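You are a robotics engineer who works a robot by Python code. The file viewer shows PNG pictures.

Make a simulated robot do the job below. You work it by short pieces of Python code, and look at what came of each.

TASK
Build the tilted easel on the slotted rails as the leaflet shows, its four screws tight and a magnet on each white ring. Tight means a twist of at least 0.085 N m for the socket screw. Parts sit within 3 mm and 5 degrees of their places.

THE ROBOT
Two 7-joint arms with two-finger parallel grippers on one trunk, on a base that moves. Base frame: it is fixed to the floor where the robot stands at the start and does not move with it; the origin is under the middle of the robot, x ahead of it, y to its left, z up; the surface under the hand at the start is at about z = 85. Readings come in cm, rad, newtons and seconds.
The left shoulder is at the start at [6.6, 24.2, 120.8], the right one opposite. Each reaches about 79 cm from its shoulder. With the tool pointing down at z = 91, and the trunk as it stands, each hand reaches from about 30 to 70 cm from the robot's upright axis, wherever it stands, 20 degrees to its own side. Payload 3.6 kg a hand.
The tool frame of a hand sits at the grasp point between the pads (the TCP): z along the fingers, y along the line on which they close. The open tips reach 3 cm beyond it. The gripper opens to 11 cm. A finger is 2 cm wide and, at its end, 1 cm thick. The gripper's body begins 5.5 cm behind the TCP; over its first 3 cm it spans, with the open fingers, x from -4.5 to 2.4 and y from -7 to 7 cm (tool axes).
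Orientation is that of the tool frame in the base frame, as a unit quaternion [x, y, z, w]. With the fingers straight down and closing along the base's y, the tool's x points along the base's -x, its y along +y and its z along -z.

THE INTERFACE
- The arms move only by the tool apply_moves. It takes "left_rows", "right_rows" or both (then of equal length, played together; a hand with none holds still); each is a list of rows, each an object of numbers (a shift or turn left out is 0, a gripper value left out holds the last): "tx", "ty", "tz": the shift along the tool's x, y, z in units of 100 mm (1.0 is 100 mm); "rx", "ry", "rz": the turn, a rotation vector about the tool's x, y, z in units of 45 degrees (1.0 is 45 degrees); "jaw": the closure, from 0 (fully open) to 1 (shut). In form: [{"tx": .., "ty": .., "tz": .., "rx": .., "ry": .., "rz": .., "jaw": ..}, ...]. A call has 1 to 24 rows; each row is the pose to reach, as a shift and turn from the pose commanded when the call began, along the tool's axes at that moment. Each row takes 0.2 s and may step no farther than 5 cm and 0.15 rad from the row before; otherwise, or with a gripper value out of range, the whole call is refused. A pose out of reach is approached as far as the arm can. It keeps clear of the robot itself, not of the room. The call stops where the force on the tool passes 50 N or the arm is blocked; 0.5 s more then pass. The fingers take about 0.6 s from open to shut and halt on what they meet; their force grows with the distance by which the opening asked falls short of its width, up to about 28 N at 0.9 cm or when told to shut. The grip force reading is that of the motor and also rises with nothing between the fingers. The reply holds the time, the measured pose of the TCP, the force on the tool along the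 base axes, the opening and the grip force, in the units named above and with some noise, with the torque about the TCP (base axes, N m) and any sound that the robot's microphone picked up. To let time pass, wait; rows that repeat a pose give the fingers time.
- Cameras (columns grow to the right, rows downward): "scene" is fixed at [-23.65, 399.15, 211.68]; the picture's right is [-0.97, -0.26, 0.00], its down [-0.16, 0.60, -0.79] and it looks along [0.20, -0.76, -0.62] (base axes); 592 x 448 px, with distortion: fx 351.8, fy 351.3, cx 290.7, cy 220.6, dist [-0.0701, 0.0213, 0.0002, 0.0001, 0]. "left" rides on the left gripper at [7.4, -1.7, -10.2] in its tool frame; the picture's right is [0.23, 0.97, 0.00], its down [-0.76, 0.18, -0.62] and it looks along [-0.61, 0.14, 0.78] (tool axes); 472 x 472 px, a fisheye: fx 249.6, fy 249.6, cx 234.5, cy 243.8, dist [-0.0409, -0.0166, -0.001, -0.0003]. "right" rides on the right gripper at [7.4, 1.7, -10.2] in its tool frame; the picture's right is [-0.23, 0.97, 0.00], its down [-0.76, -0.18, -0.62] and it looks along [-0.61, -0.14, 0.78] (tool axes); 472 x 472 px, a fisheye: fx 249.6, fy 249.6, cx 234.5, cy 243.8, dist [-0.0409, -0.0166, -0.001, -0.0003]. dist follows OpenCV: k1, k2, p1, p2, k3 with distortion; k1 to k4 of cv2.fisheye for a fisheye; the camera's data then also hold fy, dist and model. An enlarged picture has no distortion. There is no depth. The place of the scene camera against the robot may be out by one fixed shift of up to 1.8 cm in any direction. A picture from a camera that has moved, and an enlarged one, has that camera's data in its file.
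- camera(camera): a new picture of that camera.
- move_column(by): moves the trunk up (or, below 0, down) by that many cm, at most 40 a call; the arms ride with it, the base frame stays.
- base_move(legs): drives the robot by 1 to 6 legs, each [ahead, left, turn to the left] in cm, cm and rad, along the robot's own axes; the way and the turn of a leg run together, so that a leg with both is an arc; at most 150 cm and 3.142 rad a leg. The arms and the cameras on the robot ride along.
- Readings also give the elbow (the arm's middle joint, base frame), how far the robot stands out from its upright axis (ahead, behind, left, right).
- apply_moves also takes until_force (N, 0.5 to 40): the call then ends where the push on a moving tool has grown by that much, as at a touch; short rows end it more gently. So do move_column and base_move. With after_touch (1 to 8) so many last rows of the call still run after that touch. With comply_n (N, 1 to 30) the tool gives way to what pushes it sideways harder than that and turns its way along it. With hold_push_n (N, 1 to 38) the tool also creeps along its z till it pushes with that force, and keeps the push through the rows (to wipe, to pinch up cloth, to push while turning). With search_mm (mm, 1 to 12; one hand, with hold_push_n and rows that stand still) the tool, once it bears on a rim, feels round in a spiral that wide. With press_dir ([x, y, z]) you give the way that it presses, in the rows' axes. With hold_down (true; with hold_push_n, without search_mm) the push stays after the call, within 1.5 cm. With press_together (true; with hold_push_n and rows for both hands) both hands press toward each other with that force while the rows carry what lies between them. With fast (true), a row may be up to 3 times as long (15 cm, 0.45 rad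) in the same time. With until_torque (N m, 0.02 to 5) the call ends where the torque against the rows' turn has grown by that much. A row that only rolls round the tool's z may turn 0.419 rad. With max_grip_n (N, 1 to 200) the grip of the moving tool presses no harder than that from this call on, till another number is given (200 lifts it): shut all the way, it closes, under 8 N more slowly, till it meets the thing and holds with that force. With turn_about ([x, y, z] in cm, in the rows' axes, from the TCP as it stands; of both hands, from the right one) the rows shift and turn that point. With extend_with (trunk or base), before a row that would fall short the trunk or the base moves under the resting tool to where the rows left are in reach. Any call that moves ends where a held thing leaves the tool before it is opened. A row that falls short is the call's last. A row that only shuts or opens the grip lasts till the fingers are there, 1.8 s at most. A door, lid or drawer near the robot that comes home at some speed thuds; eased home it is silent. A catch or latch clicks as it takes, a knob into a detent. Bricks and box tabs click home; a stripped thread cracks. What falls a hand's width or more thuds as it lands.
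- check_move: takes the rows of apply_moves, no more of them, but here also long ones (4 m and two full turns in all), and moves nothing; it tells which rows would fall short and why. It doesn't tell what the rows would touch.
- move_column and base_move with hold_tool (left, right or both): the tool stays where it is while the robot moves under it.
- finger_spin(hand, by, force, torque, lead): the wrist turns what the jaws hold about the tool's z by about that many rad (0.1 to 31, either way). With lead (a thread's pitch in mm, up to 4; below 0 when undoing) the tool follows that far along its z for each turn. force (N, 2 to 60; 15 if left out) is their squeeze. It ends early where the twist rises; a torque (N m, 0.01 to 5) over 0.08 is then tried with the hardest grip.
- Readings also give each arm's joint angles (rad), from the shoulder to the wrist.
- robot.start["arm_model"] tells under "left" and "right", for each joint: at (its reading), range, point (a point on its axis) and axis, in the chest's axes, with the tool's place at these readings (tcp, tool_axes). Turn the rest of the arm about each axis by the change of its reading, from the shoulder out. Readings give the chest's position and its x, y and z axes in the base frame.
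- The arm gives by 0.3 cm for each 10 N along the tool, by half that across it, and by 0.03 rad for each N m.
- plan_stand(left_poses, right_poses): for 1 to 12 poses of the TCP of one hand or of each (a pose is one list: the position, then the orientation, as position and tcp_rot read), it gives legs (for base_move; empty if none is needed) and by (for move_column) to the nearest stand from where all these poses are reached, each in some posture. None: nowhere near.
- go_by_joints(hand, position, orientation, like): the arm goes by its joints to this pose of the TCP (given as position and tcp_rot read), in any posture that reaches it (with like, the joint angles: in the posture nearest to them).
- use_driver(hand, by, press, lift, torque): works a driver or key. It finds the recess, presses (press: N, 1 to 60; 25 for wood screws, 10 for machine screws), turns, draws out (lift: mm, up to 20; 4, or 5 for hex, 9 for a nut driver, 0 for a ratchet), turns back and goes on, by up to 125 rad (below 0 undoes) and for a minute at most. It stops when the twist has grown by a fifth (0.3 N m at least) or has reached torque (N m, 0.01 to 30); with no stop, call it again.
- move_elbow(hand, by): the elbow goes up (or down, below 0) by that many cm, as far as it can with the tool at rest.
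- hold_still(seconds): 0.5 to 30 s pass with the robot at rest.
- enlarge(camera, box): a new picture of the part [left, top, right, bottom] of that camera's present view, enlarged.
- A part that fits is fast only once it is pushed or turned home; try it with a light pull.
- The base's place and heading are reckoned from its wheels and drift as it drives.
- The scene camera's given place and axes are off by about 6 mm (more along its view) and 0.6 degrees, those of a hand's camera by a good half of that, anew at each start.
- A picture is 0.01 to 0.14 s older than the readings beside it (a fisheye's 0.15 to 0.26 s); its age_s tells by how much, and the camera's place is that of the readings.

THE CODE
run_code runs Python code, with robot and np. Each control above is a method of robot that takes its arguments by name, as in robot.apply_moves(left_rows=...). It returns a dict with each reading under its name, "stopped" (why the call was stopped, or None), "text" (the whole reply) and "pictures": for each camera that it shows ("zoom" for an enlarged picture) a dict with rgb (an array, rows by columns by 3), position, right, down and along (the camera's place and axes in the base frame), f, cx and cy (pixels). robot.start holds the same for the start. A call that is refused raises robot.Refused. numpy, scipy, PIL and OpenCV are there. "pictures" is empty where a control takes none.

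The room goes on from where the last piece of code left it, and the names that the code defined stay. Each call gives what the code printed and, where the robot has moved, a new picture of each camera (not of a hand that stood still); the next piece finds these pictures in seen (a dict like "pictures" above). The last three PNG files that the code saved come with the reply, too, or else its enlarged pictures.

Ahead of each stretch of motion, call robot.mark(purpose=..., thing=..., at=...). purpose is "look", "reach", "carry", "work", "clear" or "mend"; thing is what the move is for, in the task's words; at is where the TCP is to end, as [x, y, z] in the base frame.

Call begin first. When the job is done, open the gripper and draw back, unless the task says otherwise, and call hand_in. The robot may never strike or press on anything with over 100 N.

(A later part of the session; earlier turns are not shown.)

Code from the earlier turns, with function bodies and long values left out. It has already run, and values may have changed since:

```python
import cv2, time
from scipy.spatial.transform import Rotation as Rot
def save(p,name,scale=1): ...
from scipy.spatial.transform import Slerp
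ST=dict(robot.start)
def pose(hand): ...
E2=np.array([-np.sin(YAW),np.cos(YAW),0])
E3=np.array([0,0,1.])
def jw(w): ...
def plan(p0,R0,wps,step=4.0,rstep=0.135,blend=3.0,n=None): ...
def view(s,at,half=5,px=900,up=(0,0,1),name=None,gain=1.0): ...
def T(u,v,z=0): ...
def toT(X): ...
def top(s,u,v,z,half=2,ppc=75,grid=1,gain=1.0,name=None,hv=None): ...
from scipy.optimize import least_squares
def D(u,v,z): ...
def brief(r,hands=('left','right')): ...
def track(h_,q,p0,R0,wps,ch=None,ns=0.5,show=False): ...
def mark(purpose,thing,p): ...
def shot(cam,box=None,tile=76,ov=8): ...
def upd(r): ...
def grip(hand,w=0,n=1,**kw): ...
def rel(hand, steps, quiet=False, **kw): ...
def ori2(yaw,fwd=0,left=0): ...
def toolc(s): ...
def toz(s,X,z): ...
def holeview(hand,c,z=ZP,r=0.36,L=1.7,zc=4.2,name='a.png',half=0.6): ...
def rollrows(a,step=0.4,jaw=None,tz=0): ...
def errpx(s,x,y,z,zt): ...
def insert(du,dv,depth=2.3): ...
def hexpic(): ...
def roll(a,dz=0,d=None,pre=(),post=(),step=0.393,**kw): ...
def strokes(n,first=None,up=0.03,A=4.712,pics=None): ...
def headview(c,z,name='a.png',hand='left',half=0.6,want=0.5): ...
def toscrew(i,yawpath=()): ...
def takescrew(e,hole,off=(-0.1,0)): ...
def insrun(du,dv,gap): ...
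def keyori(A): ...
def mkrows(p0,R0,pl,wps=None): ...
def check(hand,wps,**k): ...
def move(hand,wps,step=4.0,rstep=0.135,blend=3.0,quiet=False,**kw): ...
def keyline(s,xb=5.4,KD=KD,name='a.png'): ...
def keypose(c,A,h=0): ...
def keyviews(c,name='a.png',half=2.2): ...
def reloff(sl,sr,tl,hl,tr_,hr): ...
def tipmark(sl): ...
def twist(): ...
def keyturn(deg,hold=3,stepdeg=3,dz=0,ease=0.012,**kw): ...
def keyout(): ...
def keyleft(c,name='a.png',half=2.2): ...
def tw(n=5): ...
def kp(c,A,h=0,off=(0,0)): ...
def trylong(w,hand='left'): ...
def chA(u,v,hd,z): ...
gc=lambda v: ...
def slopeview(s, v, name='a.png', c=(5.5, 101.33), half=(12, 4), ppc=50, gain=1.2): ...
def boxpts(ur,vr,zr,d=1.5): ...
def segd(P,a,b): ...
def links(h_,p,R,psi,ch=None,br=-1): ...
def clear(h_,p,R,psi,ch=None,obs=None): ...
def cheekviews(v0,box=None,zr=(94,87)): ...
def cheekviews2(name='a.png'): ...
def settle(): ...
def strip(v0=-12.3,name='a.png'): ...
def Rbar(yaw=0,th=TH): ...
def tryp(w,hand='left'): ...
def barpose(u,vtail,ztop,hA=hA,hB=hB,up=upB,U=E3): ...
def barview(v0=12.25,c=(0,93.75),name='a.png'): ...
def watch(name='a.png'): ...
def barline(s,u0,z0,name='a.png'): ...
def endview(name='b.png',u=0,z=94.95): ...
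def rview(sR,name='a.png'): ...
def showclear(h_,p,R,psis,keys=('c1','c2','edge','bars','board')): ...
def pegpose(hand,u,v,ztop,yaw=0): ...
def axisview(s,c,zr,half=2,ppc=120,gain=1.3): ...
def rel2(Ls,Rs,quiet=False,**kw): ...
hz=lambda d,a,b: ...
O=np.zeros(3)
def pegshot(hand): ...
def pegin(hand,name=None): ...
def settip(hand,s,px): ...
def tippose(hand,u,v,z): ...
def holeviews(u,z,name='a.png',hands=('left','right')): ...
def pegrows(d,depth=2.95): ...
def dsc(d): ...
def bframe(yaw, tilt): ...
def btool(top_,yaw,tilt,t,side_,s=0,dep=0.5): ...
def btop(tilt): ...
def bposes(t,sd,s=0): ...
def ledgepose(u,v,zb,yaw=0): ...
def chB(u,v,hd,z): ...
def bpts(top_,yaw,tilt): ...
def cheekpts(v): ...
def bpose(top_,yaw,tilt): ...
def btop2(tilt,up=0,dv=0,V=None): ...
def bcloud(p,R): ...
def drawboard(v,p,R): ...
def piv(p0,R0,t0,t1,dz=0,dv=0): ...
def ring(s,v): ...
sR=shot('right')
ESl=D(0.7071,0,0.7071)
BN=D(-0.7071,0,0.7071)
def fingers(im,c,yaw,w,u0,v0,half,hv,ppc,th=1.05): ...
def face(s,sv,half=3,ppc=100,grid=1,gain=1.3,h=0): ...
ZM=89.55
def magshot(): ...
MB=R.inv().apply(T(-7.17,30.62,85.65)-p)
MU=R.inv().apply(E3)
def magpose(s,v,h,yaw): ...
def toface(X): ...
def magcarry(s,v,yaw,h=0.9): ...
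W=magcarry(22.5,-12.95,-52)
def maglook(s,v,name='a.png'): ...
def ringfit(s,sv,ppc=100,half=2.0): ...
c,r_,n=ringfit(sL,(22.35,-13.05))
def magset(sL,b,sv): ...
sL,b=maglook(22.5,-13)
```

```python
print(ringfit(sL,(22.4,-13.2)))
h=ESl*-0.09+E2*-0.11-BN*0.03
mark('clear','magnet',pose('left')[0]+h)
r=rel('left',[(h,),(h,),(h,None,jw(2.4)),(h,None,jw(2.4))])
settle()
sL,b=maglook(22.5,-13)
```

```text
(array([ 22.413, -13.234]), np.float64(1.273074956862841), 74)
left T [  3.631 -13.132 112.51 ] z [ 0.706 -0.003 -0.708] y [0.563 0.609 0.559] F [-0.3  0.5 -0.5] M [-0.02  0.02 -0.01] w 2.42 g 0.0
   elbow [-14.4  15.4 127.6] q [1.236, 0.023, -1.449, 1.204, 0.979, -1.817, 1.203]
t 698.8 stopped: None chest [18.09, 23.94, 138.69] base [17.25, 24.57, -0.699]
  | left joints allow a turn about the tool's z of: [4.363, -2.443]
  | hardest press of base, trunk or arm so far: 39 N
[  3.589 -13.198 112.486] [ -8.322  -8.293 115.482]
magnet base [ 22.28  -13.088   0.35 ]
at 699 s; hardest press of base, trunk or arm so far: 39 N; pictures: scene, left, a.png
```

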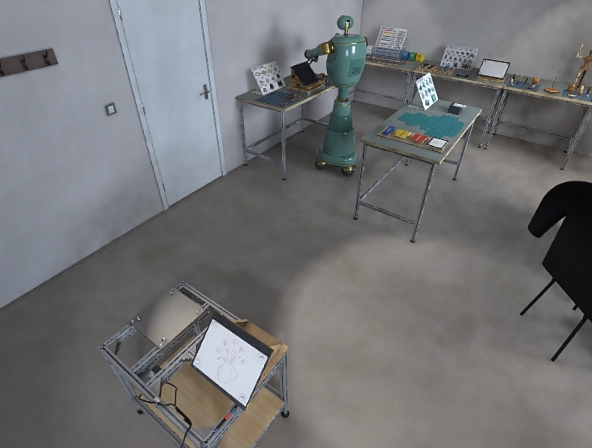

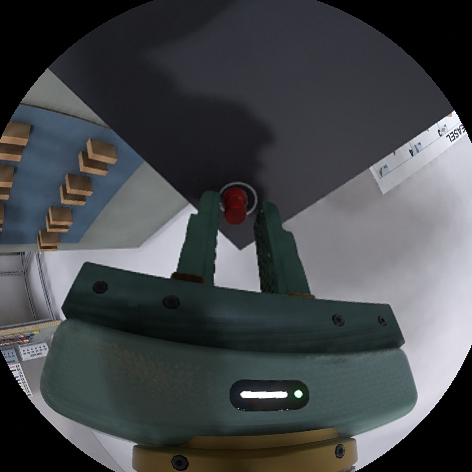

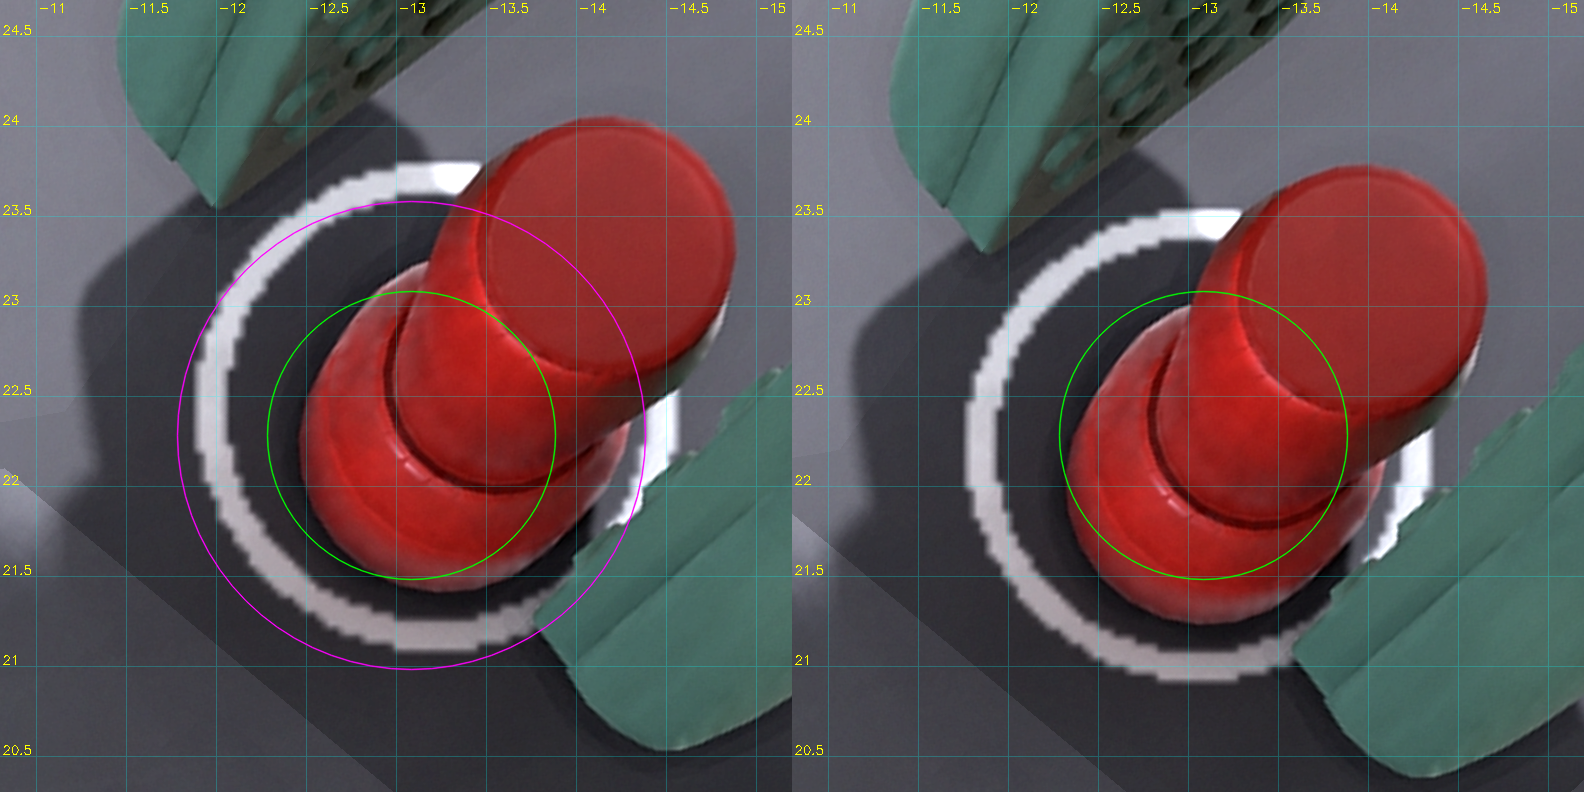

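```python
def magfit(s,sv,ppc=100,half=2.0,h=0.12):
    # centre of the magnet's foot from the part of its outline that faces the camera
    from scipy.ndimage import map_coordinates
    c0,r0,n=ringfit(s,sv);cam=toface(s['position'])
    im=face(s,c0,half,ppc,0,1.0,h=h).astype(float);red=(im[...,0]-im[...,1])/(im[...,0]+10);a0=np.arctan2(cam[1]-c0[1],cam[0]-c0[0]);c=c0.copy()
    for it in range(3):
        P=[]
        for a in a0+np.linspace(-1.15,1.15,40):
            rr=np.linspace(0.3,1.3,101);X=c+rr[:,None]*np.array([np.cos(a),np.sin(a)]);w=map_coordinates(red,[(c0[0]+half-X[:,0])*ppc,(c0[1]+half-X[:,1])*ppc],order=1,mode='nearest');k=np.where(w>0.25)[0]
            if len(k) and k[-1]<100: P.append(X[k[-1]])
        P=np.array(P);c=least_squares(lambda x:np.linalg.norm(P-x,axis=1)-0.81,c,loss='soft_l1',f_scale=0.02).x
    return 'ring',c0,round(float(r0),3),'magnet offset',c-c0
print(magfit(sL,(22.4,-13.2)));sA_=sL
upd(robot.hold_still(seconds=3));sL,b=maglook(22.5,-13);print(magfit(sL,(22.4,-13.2)))
sR=shot('right',[195,230,275,310],tile=80);save(view(sR,ring(22.5,-13)+BN*1.2,3,800,up=BN,gain=1.3),'b.png')
```

```text
('ring', array([ 22.439, -13.233]), 1.269, 'magnet offset', array([-0.262,  0.005]))
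[  3.589 -13.199 112.486] [ -8.322  -8.293 115.482]
magnet base [ 22.279 -13.089   0.351]
('ring', array([ 22.439, -13.228]), 1.269, 'magnet offset', array([-0.258,  0.005]))
at 702 s; hardest press of base, trunk or arm so far: 39 N; pictures: scene, a.png, b.png
```

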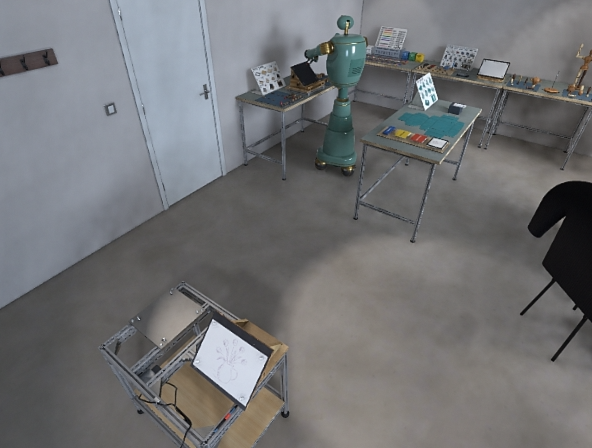

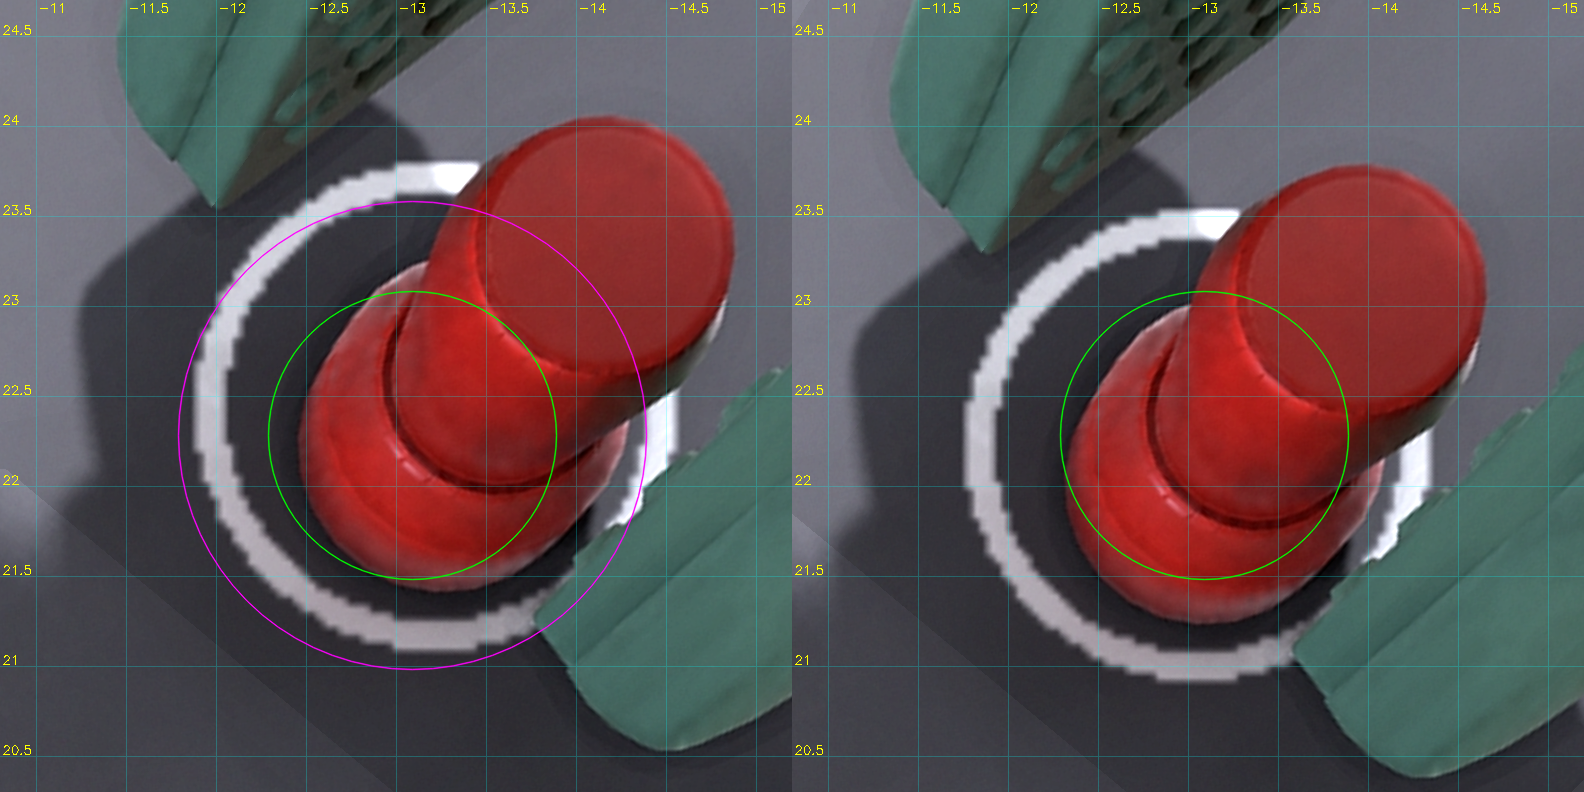

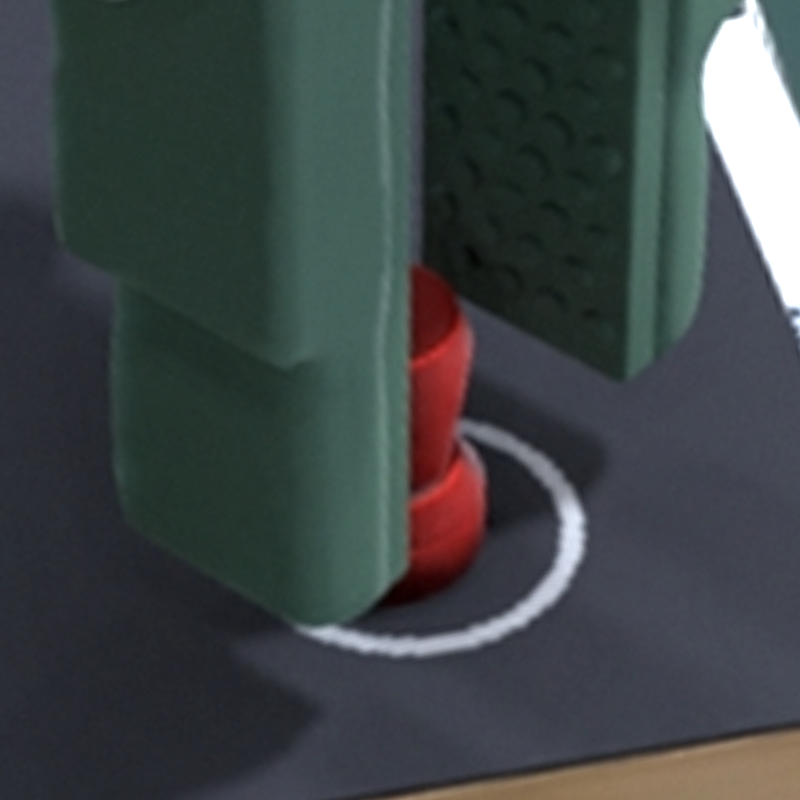

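```python
mark('mend','magnet',pose('left')[0]+ESl*0.07)
a=ESl*-0.17+E2*-0.08
r=rel('left',[(a,None,jw(1.9)),(a,None,1.0)])
sL,b=maglook(22.5,-13,'b.png');print(magfit(sL,(22.4,-13.2)))
o=magfit(sL,(22.4,-13.2))[-1];h=-ESl*o[0]-E2*o[1]-BN*0.05
r=rel('left',[(h,),(h,),(h,)])
print(toface(ring(0,0)+np.array(ST['left_mean force'])))
sL,b=maglook(22.5,-13);print(magfit(sL,(22.4,-13.2)))
```

```text
left T [  3.475 -13.285 112.25 ] z [ 0.704 -0.001 -0.71 ] y [0.563 0.61  0.557] F [-1.6  1.7 -0.1] M [0.04 0.05 0.01] w 1.2 g 28.0
   elbow [-14.6  15.4 127.8] q [1.234, 0.019, -1.45, 1.201, 0.981, -1.819, 1.204]
t 703.0 stopped: None chest [18.08, 23.98, 138.69] base [17.25, 24.57, -0.699]
  | left joints allow a turn about the tool's z of: [4.363, -2.443]
  | hardest press of base, trunk or arm so far: 39 N
[  3.501 -13.299 112.297] [ -8.411  -8.4   115.303]
magnet base [ 22.082 -13.185   0.279]
('ring', array([ 22.374, -13.222]), 1.268, 'magnet offset', array([-0.243,  0.02 ]))
left T [  3.671 -13.384 112.55 ] z [ 0.705 -0.003 -0.709] y [0.563 0.609 0.558] F [ 0.1 -0.2  0.4] M [ 0.05  0.02 -0.03] w 1.2 g 28.1
   elbow [-14.4  15.3 128.1] q [1.237, 0.016, -1.447, 1.194, 0.979, -1.813, 1.197]
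t 703.8 stopped: None chest [18.1, 23.97, 138.69] base [17.25, 24.57, -0.699]
  | left joints allow a turn about the tool's z of: [4.363, -2.443]
  | hardest press of base, trunk or arm so far: 39 N
[ 0.272 -0.22   0.053]
[  3.628 -13.433 112.432] [ -8.275  -8.509 115.432]
magnet base [ 22.268 -13.326   0.285]
('ring', array([ 22.286, -13.099]), 1.256, 'magnet offset', array([ 0.011, -0.212]))
at 704 s; hardest press of base, trunk or arm so far: 39 N; pictures: scene, left, b.png, a.png
```

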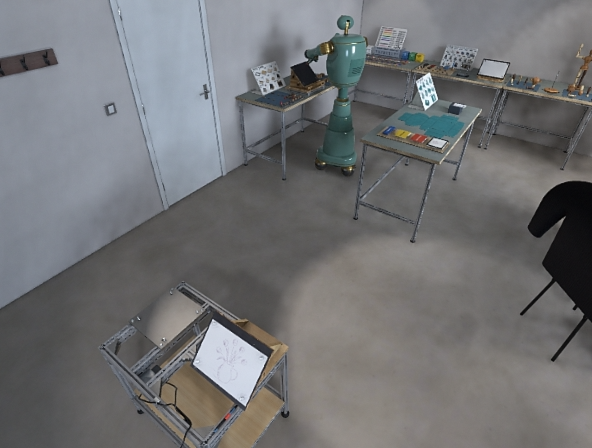

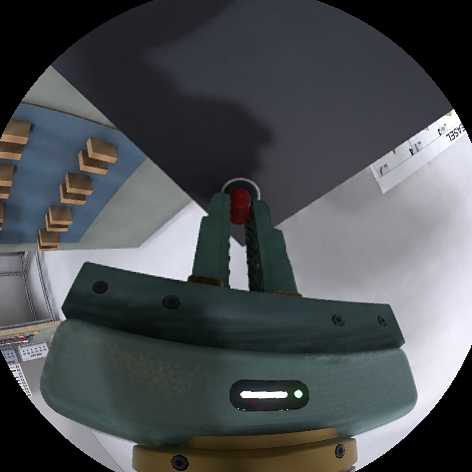

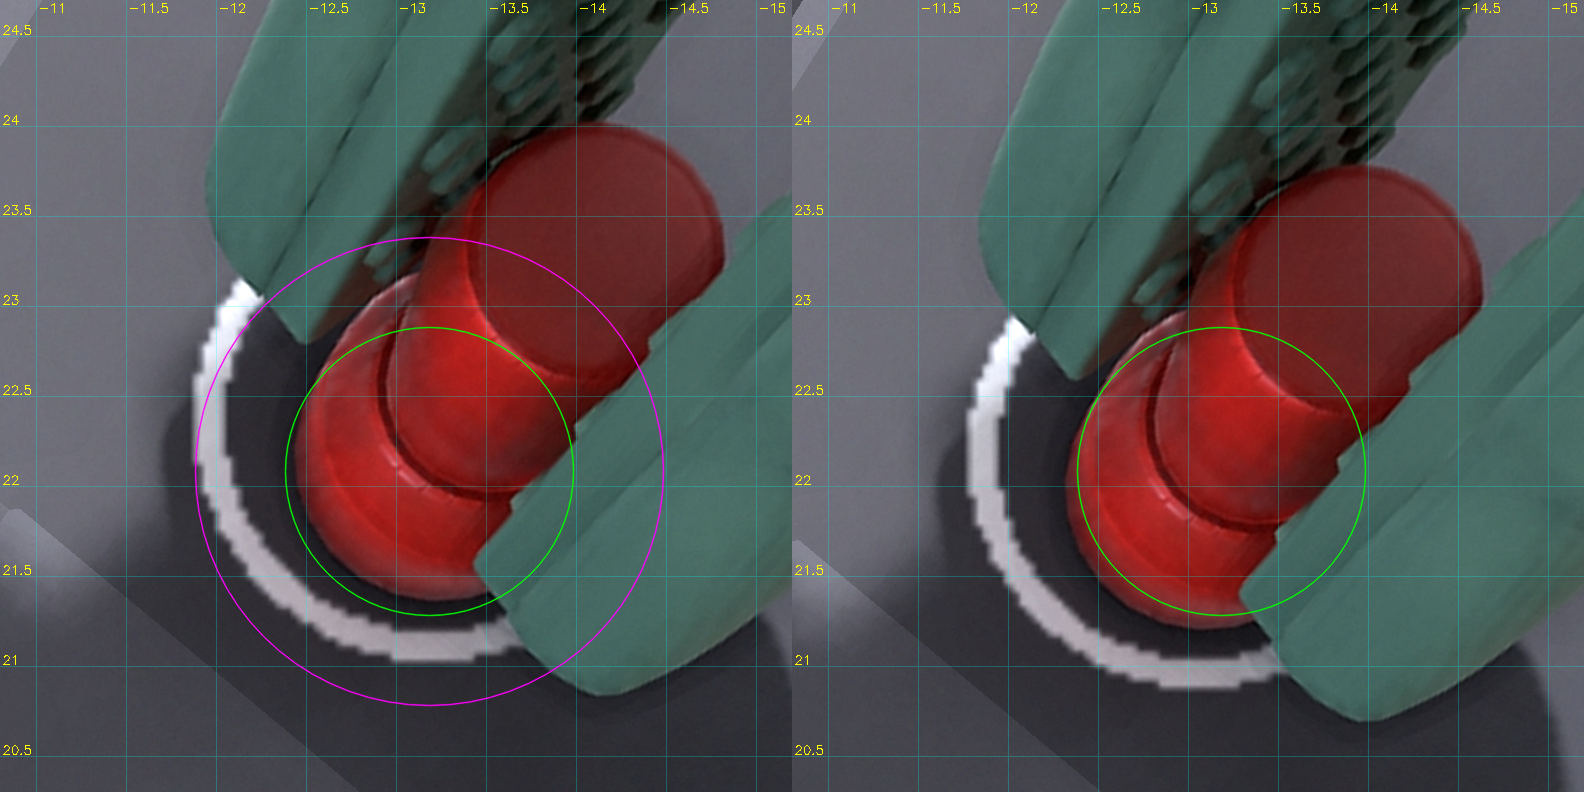

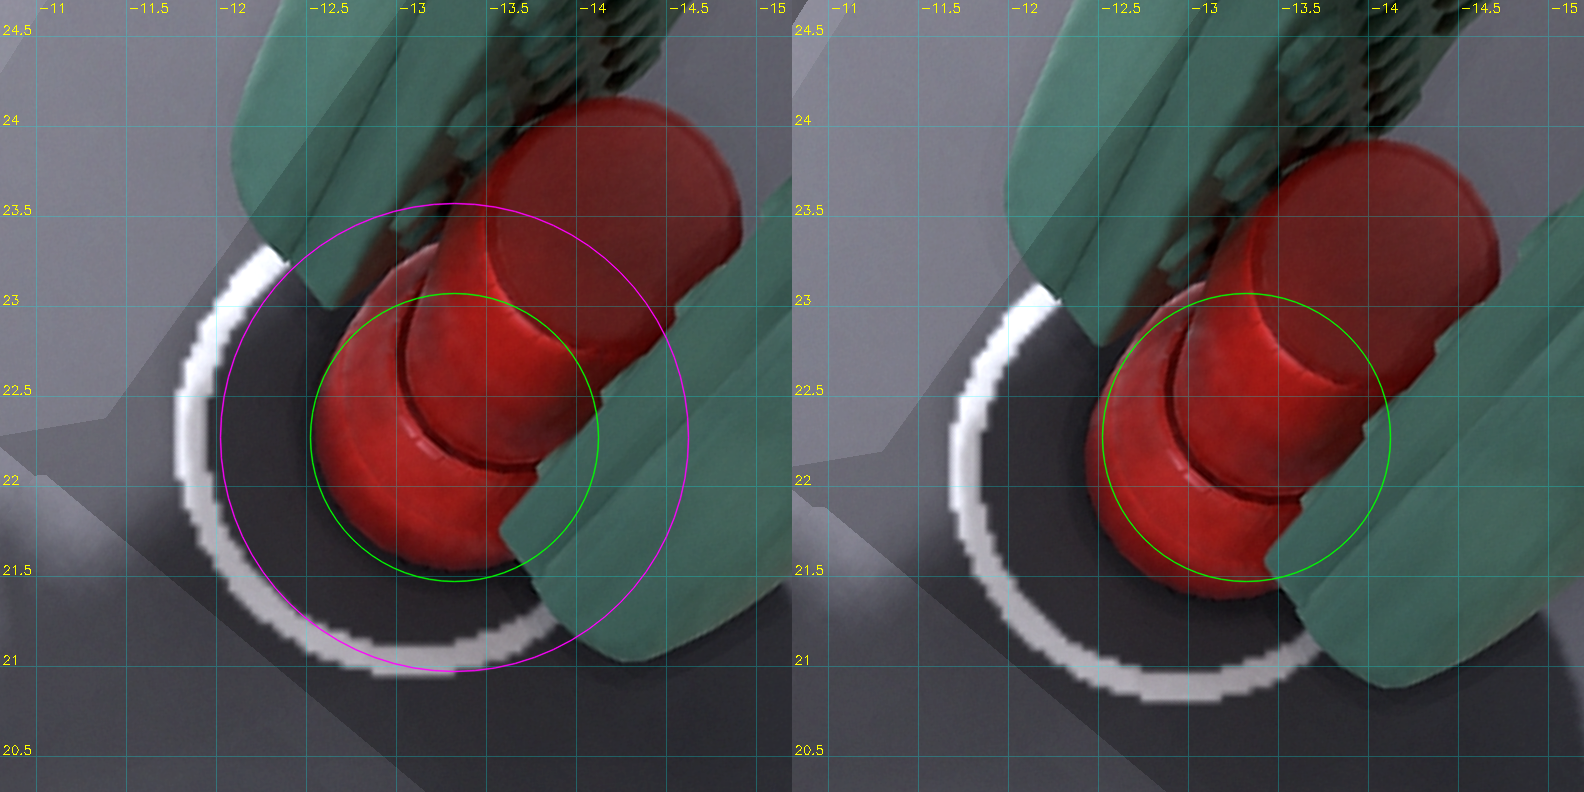

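```python
h=ESl*0.02+E2*0.18
r=rel('left',[(h,),(h,),(h,),(h,)],hold_push_n=2.5)
print(toface(ring(0,0)+np.array(ST['left_mean force'])))
sL,b=maglook(22.5,-13);print(magfit(sL,(22.4,-13.2)))
```

```text
left T [  3.671 -13.096 112.55 ] z [ 0.705 -0.003 -0.709] y [0.563 0.609 0.558] F [-2.6 -0.8  0.7] M [0.03 0.   0.03] w 1.2 g 28.4
   elbow [-14.7  15.4 128. ] q [1.236, 0.023, -1.447, 1.201, 0.979, -1.813, 1.197]
t 704.8 stopped: None chest [18.04, 23.82, 138.66] base [17.25, 24.57, -0.699]
  | left joints allow a turn about the tool's z of: [4.363, -2.443]
  | hardest press of base, trunk or arm so far: 39 N
[ 0.172 -0.566  2.515]
[  3.658 -13.147 112.57 ] [ -8.254  -8.246 115.572]
magnet base [ 22.39  -13.03    0.361]
('ring', array([ 22.429, -13.09 ]), 1.274, 'magnet offset', array([0.017, 0.054]))
at 705 s; hardest press of base, trunk or arm so far: 39 N; pictures: scene, a.png
```

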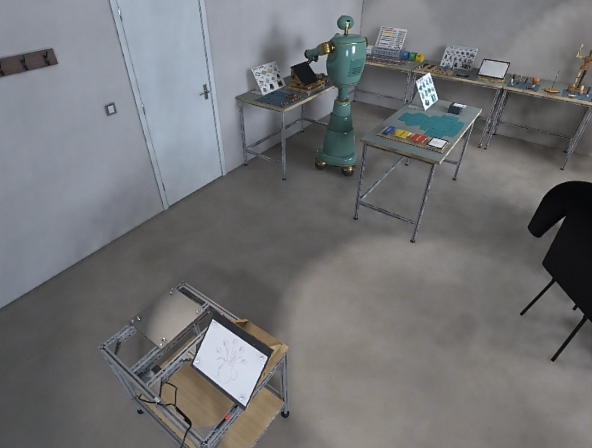

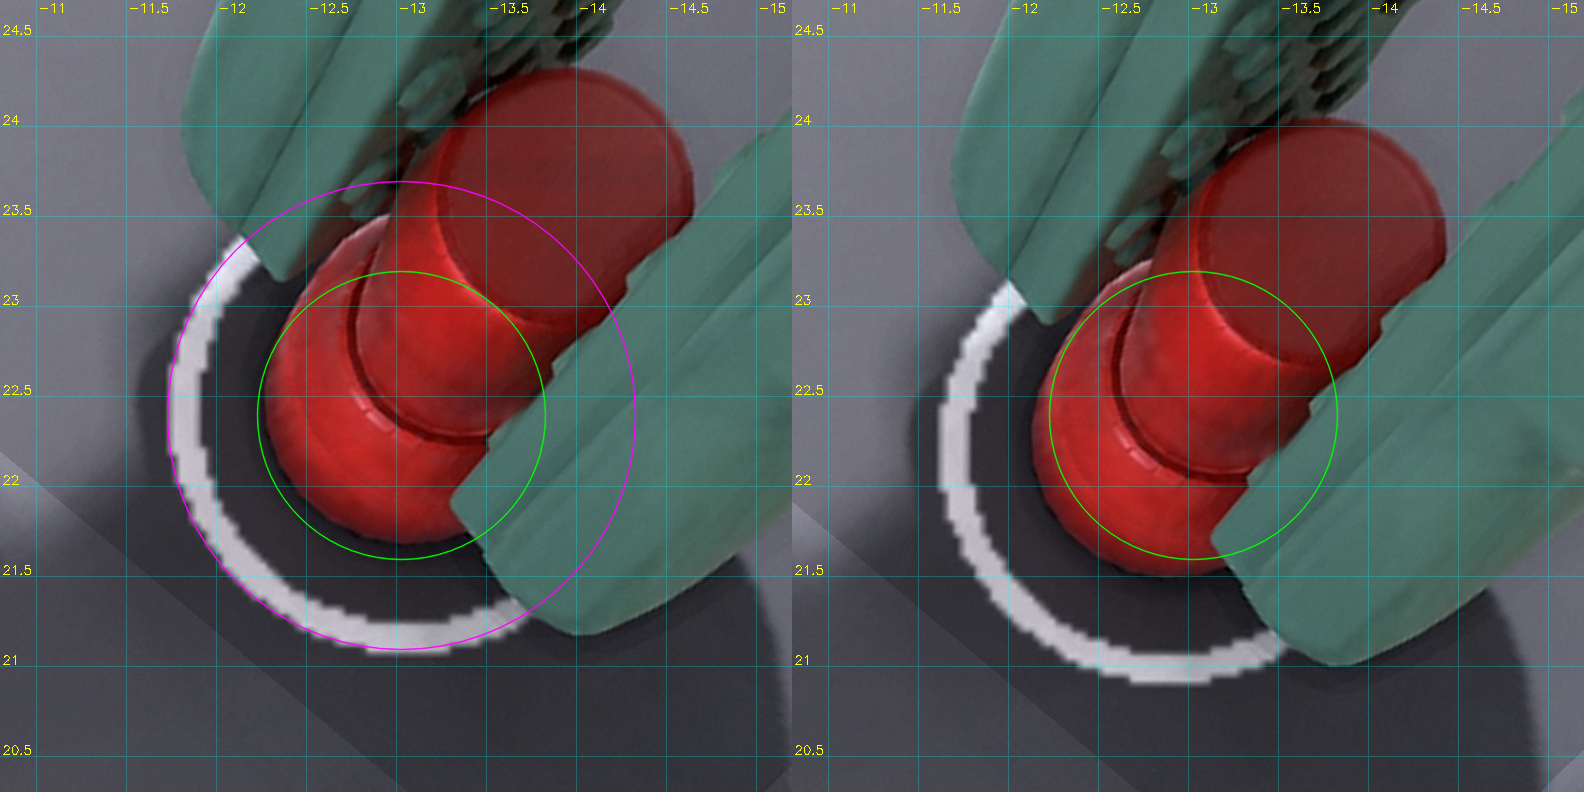

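```python
mark('clear','magnet',pose('left')[0])
r=rel('left',[(O,None,jw(2.5)),(O,None,jw(2.5))]);settle()
sL,b=maglook(22.5,-13);print(magfit(sL,(22.4,-13.2)))
```

```text
left T [  3.724 -13.268 112.52 ] z [ 0.707 -0.004 -0.708] y [0.562 0.611 0.557] F [ 0.9 -0.7  0.2] M [ 0.01 -0.02  0.01] w 2.49 g 0.0
   elbow [-14.2  15.6 127.7] q [1.236, 0.023, -1.447, 1.201, 0.974, -1.812, 1.199]
t 705.6 stopped: None chest [18.11, 23.84, 138.64] base [17.26, 24.57, -0.699]
  | left joints allow a turn about the tool's z of: [4.363, -2.443]
  | hardest press of base, trunk or arm so far: 39 N
[  3.716 -13.118 112.531] [ -8.21   -8.221 115.481]
magnet base [ 22.412 -13.012   0.292]
('ring', array([ 22.443, -13.038]), 1.265, 'magnet offset', array([-0.116,  0.035]))
at 706 s; hardest press of base, trunk or arm so far: 39 N; pictures: scene, left, a.png
```

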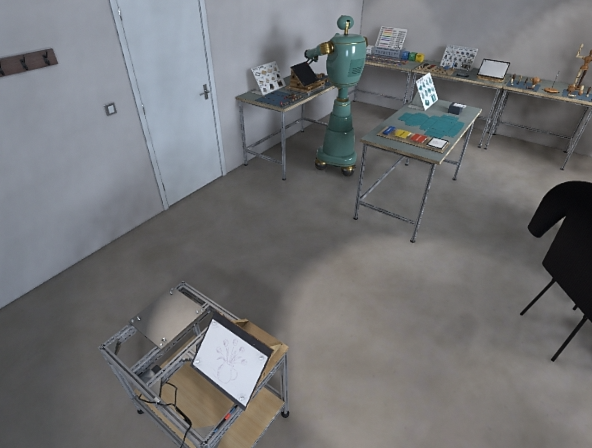

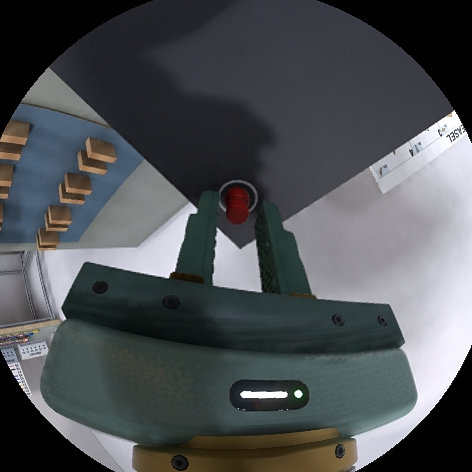

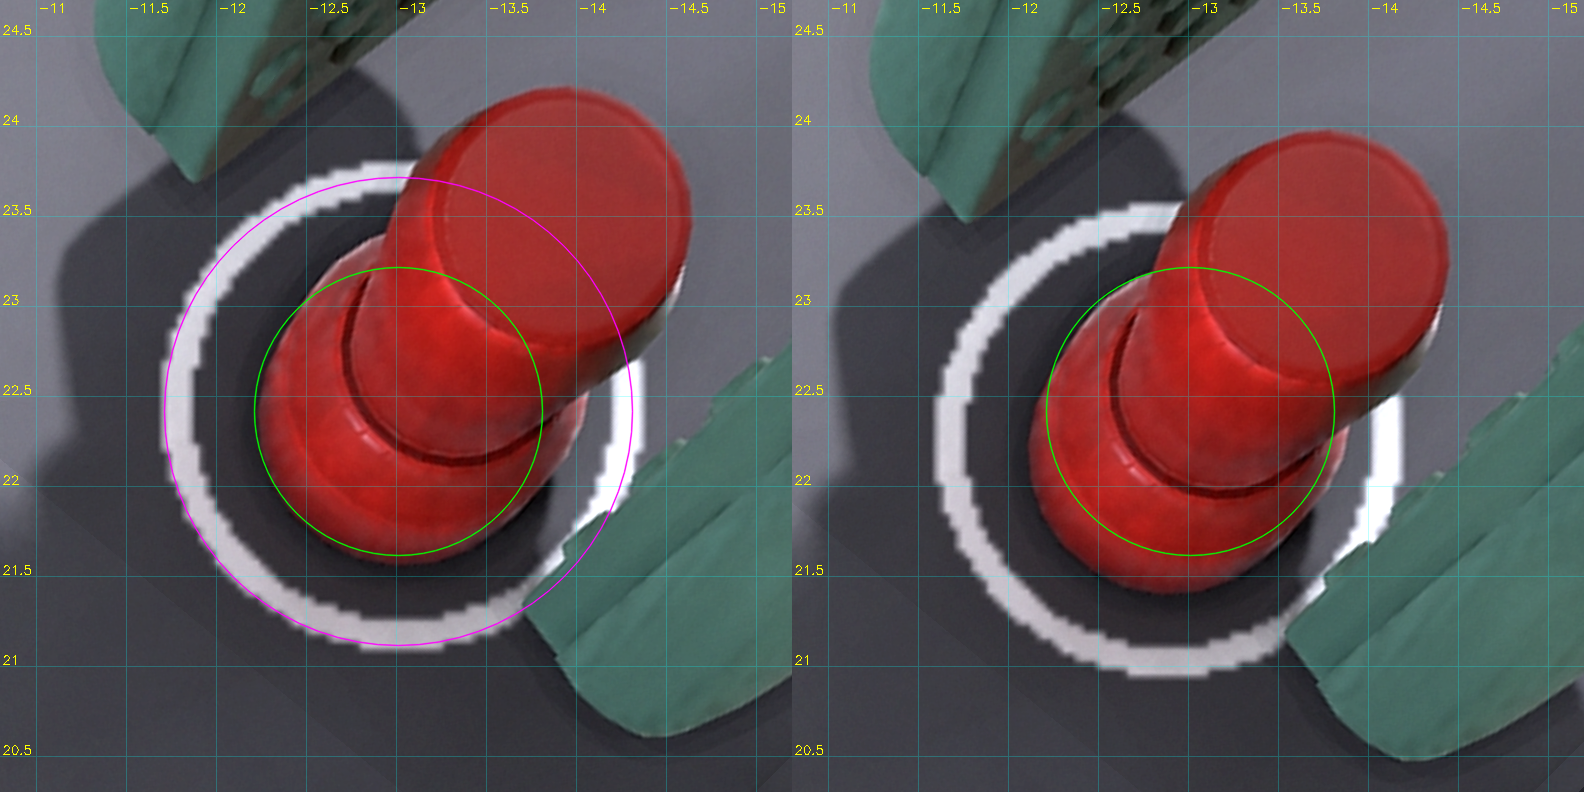

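```python
def magreach(m,yaw,stop=2.6):
    p0,R0=pose('left');f=toface(p0);Rm=ori2(yaw);pm=T(m[0],m[1],ZM);sl=Slerp([0,1],Rot.concatenate([R0,Rm]))
    W=[(p0+BN*3,R0,jw(2.5)),(p0+BN*6.5+E2*3,R0,jw(2.5))]
    if f[1]<0: W.append((ring(0.55*f[0]+2,15)+BN*11,sl(0.4),jw(2.5)))
    W+=[(pm+D(0,-min(6,0.25*(m[1]-20)),11),sl(0.9),jw(2.5)),(pm+E3*5.5,Rm,jw(2.4)),(pm+E3*stop,Rm,jw(2.4))]
    pl=plan(p0,R0,W);print([tuple(toface(p+R.apply([0,0,2.84])).round(0).astype(int).tolist()) for p,R,_ in pl]);tryp(W+[(pm,Rm)],'left');return W,pm
def magpre(m,yaw):
    s=shot('left',[195,130,285,240],tile=76);s['tcp']=toolc(s);c=toT(s['tcp'][0]);print(c,toT(s['position']))
    save(fingers(top(s,m[0],m[1],88.1,3,130,0.5,1.3),c[:2],yaw,2.4,m[0],m[1],3,3,130),'a.png');return s
m=(-8.72,34.82);W,pm=magreach(m,-10)
mark('reach','magnet',pm)
r=move('left',W);settle()
sL=magpre(m,-10)
```

```text
[(23, -13, 3), (22, -11, 7), (22, -7, 8), (20, -4, 8), (19, 0, 8), (18, 4, 8), (16, 8, 8), (15, 11, 8), (13, 15, 8), (12, 18, 7), (10, 21, 6), (8, 25, 5), (6, 28, 4), (3, 31, 2), (1, 33, 0), (-1, 35, -2), (-3, 35, -3)]
18 every row is in reach 
left T [-8.786 34.965 92.15 ] z [ 0.002  0.004 -1.   ] y [0.179 0.984 0.004] F [-0.4 -0.7 -0.4] M [0.01 0.   0.  ] w 2.39 g 0.1
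   elbow [-25.   52.3 127.4] q [0.483, 1.236, -1.143, 1.745, 1.412, -1.192, 1.066]
t 710.6 stopped: None chest [18.09, 23.97, 138.59] base [17.25, 24.57, -0.699]
  | left joints allow a turn about the tool's z of: [4.014, -1.92]
  | hardest press of base, trunk or arm so far: 39 N
[-8.775 34.891 92.241] [-16.743  34.209 102.775]
at 711 s; hardest press of base, trunk or arm so far: 39 N; pictures: scene, left, a.png
```

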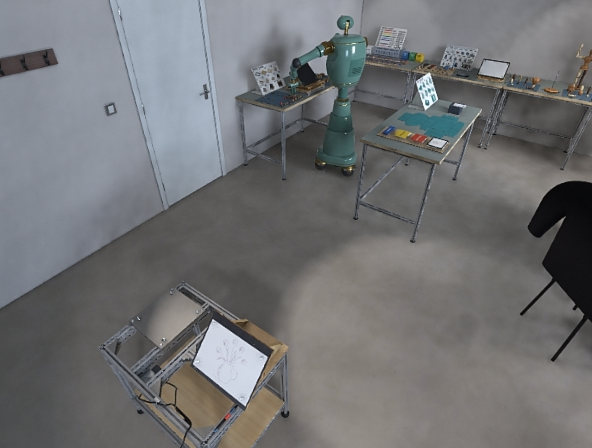

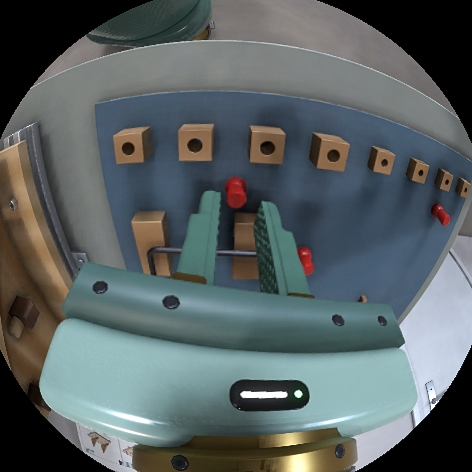

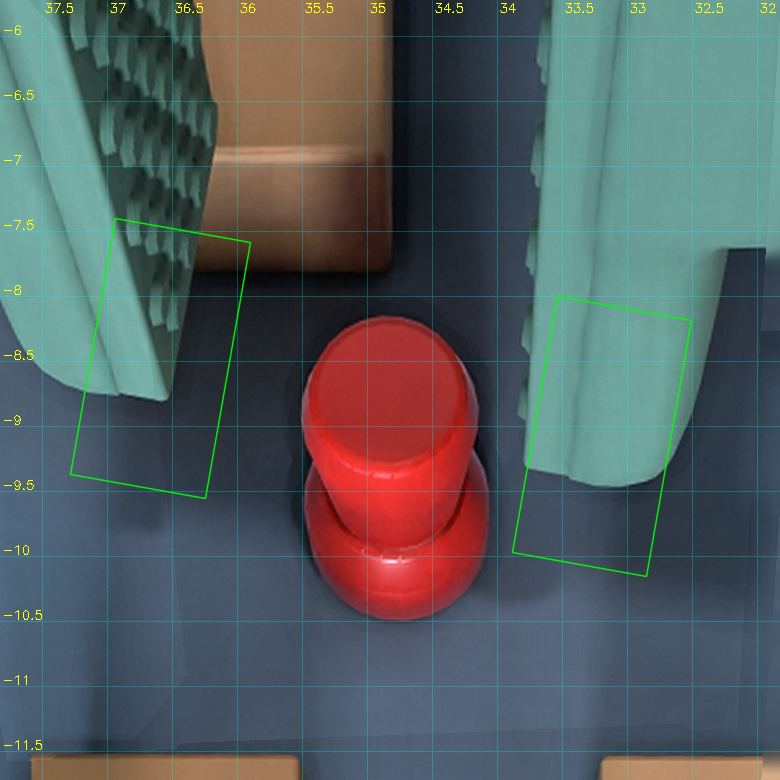

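```python
sM=shot('left',[410,180,470,245],tile=66);save(top(sM,-9,55.9,88.1,3,90,0.5,1.3),'b.png')
def footfit(s,c0,z=85.77,ppc=100,half=2.0):
    from scipy.ndimage import map_coordinates
    im=top(s,c0[0],c0[1],z,half,ppc,0,1.0).astype(float);red=(im[...,0]-im[...,1])/(im[...,0]+10);cam=toT(s['position']);a0=np.arctan2(cam[1]-c0[1],cam[0]-c0[0]);c=np.array(c0[:2],float)
    for it in range(3):
        P=[]
        for a in a0+np.linspace(-1.15,1.15,40):
            rr=np.linspace(0.3,1.3,101);X=c+rr[:,None]*np.array([np.cos(a),np.sin(a)]);w=map_coordinates(red,[(c0[0]+half-X[:,0])*ppc,(c0[1]+half-X[:,1])*ppc],order=1,mode='nearest');k=np.where(w>0.25)[0]
            if len(k) and k[-1]<100: P.append(X[k[-1]])
        P=np.array(P);c=least_squares(lambda x:np.linalg.norm(P-x,axis=1)-0.81,c,loss='soft_l1',f_scale=0.02).x
    return c
def maggrip(sL,m):
    global MB,MU
    d=T(m[0],m[1],ZM)-sL['tcp'][0];h=d*np.array([1,1,0])
    r=rel('left',[(h+E3*d[2]*0.3,None,jw(2.3)),(h+E3*d[2]*0.75,None,jw(2.3)),(d,None,jw(2.3))],until_force=4,quiet=True)
    if r['stopped']: brief(r,('left',));return
    grip('left',0)
    s=magshot();p,R=s['tcp'];c=footfit(s,toT(p));MB=R.inv().apply(T(c[0],c[1],85.65)-p);MU=R.inv().apply(E3);print('foot',c,MB,MU)
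    im=top(s,c[0],c[1],85.77,2,150,0.5,1.3);cv2.circle(im,(300,300),int(0.81*150),(0,255,0),1,cv2.LINE_AA);save(im,'a.png');return s
sL=maggrip(sL,(-8.75,34.84))
W=magcarry(3.55,-12.95,-10,1.1)
w,m_,Q=track('left',np.array(ST['left_joint angles']),*pose('left'),W,show=True);print(w,m_)
showclear('left',*W[-1],[20,40,60,80,100],keys=('board',))
```

```text
left T [-8.718 35.012 89.51 ] z [-0.002  0.004 -1.   ] y [0.169 0.986 0.003] F [-0.1 -0.1  0.4] M [ 0.02 -0.03  0.01] w 1.22 g 28.1
   elbow [-25.   50.9 125.8] q [0.459, 1.175, -1.152, 1.655, 1.374, -1.141, 1.033]
t 713.2 stopped: None chest [18.09, 23.97, 138.59] base [17.25, 24.57, -0.699]
  | left joints allow a turn about the tool's z of: [4.014, -1.92]
  | hardest press of base, trunk or arm so far: 39 N
[-8.608 34.93  89.449] [-16.551  34.157  99.996]
foot [-8.536 34.968] [-0.072  0.039  3.799] [ 0.002  0.003 -1.   ]
[(-4, 35, -5), (-1, 33, -2), (0, 31, 0), (0, 27, 2), (1, 24, 4), (1, 21, 5), (2, 17, 7), (2, 13, 7), (2, 10, 7), (3, 6, 6), (3, 2, 6), (3, -2, 6), (3, -6, 5), (4, -9, 4), (4, -13, 3), (4, -13, 1)]
16 every row is in reach 
0.7 [ 0.48  1.22 -1.14  1.72  1.4  -1.18  1.07] e 0.000 elb [-25.  52. 127.]
1.6 [ 0.5   1.28 -1.13  1.89  1.36 -1.23  1.2 ] e 0.000 elb [-26.  53. 129.]
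2.1 [ 0.51  1.3  -1.13  2.04  1.26 -1.3   1.39] e 0.000 elb [-26.  53. 129.]
3.0 [ 0.54  0.94 -1.2   2.37  0.99 -2.    2.11] e 0.000 elb [-23.  46. 121.]
4.0 [ 0.69  0.16 -1.38  1.77  0.76 -2.31  2.3 ] e 0.000 elb [-22.  23. 114.]
5.2 [ 0.83 -0.04 -1.48  1.39  0.72 -2.07  2.25] e 0.000 elb [-22.  16. 117.]
6.0 [ 0.86 -0.05 -1.52  1.32  0.71 -1.98  2.23] e 0.000 elb [-21.  15. 118.]
0.00026829546734476065 0.14468998840255587
   20 [-30.  15. 112.] 0.22 {'board': 13.9}
   40 [-25.  16. 114.] 0.31 {'board': 13.9}
   60 [-21.  15. 118.] 0.35 {'board': 13.9}
   80 [-18.  14. 122.] 0.33 {'board': 13.9}
   100 [-17.  11. 127.] 0.26 {'board': 13.9}
at 713 s; hardest press of base, trunk or arm so far: 39 N; pictures: scene, left, b.png, a.png
```

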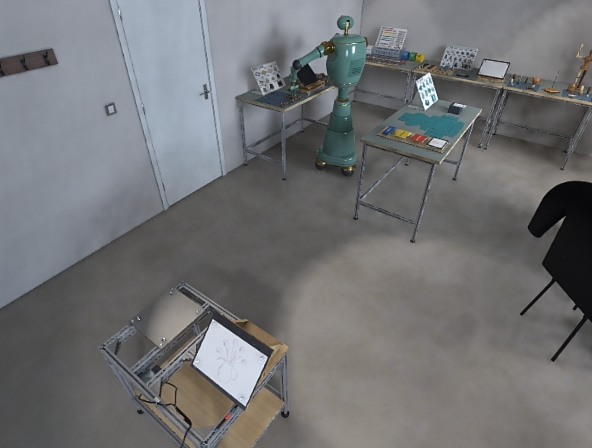

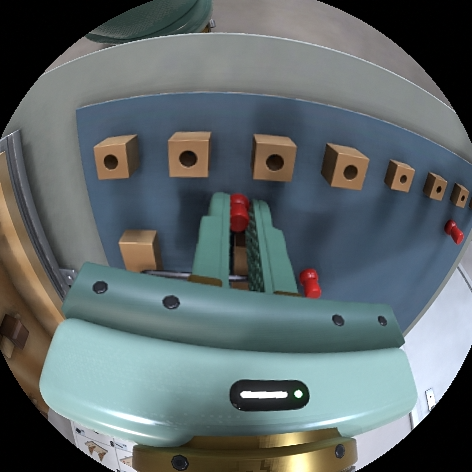

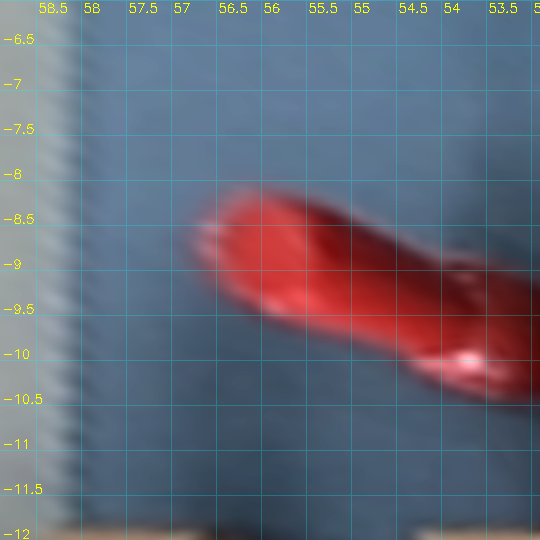

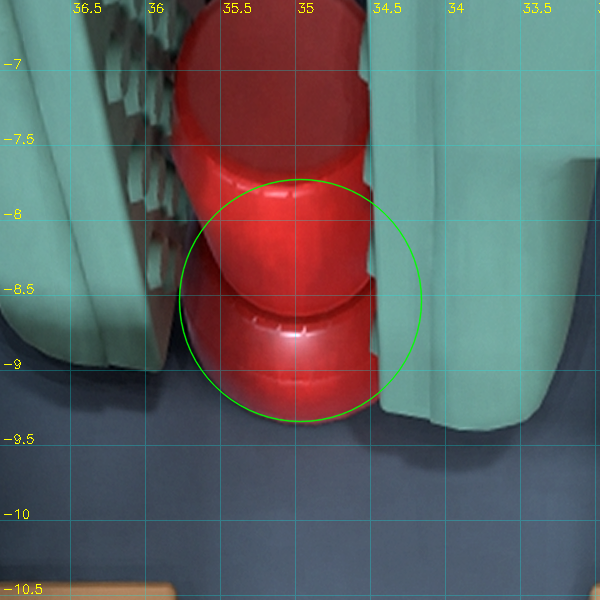

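```python
mark('carry','magnet',W[-1][0])
r=move('left',W);settle()
sL,b=maglook(3.5,-13);print(ringfit(sL,(3.4,-12.95)))
```

```text
left T [-10.486 -13.212  99.73 ] z [ 0.707 -0.007 -0.707] y [0.128 0.985 0.118] F [ 0.1  0.5 -0.4] M [0.01 0.01 0.  ] w 1.22 g 28.2
   elbow [-21.5  15.5 117.3] q [0.827, -0.056, -1.485, 1.332, 0.672, -1.988, 2.208]
t 716.9 stopped: None chest [18.09, 24.01, 138.73] base [17.26, 24.57, -0.699]
  | left joints allow a turn about the tool's z of: [5.585, -1.222]
  | hardest press of base, trunk or arm so far: 39 N
[-10.551 -13.175  99.588] [-23.636 -13.826 101.397]
magnet base [  3.36  -13.162   1.352]
(array([  3.315, -12.974]), np.float64(1.2425911357210213), 91)
at 717 s; hardest press of base, trunk or arm so far: 39 N; pictures: scene, left, a.png
```

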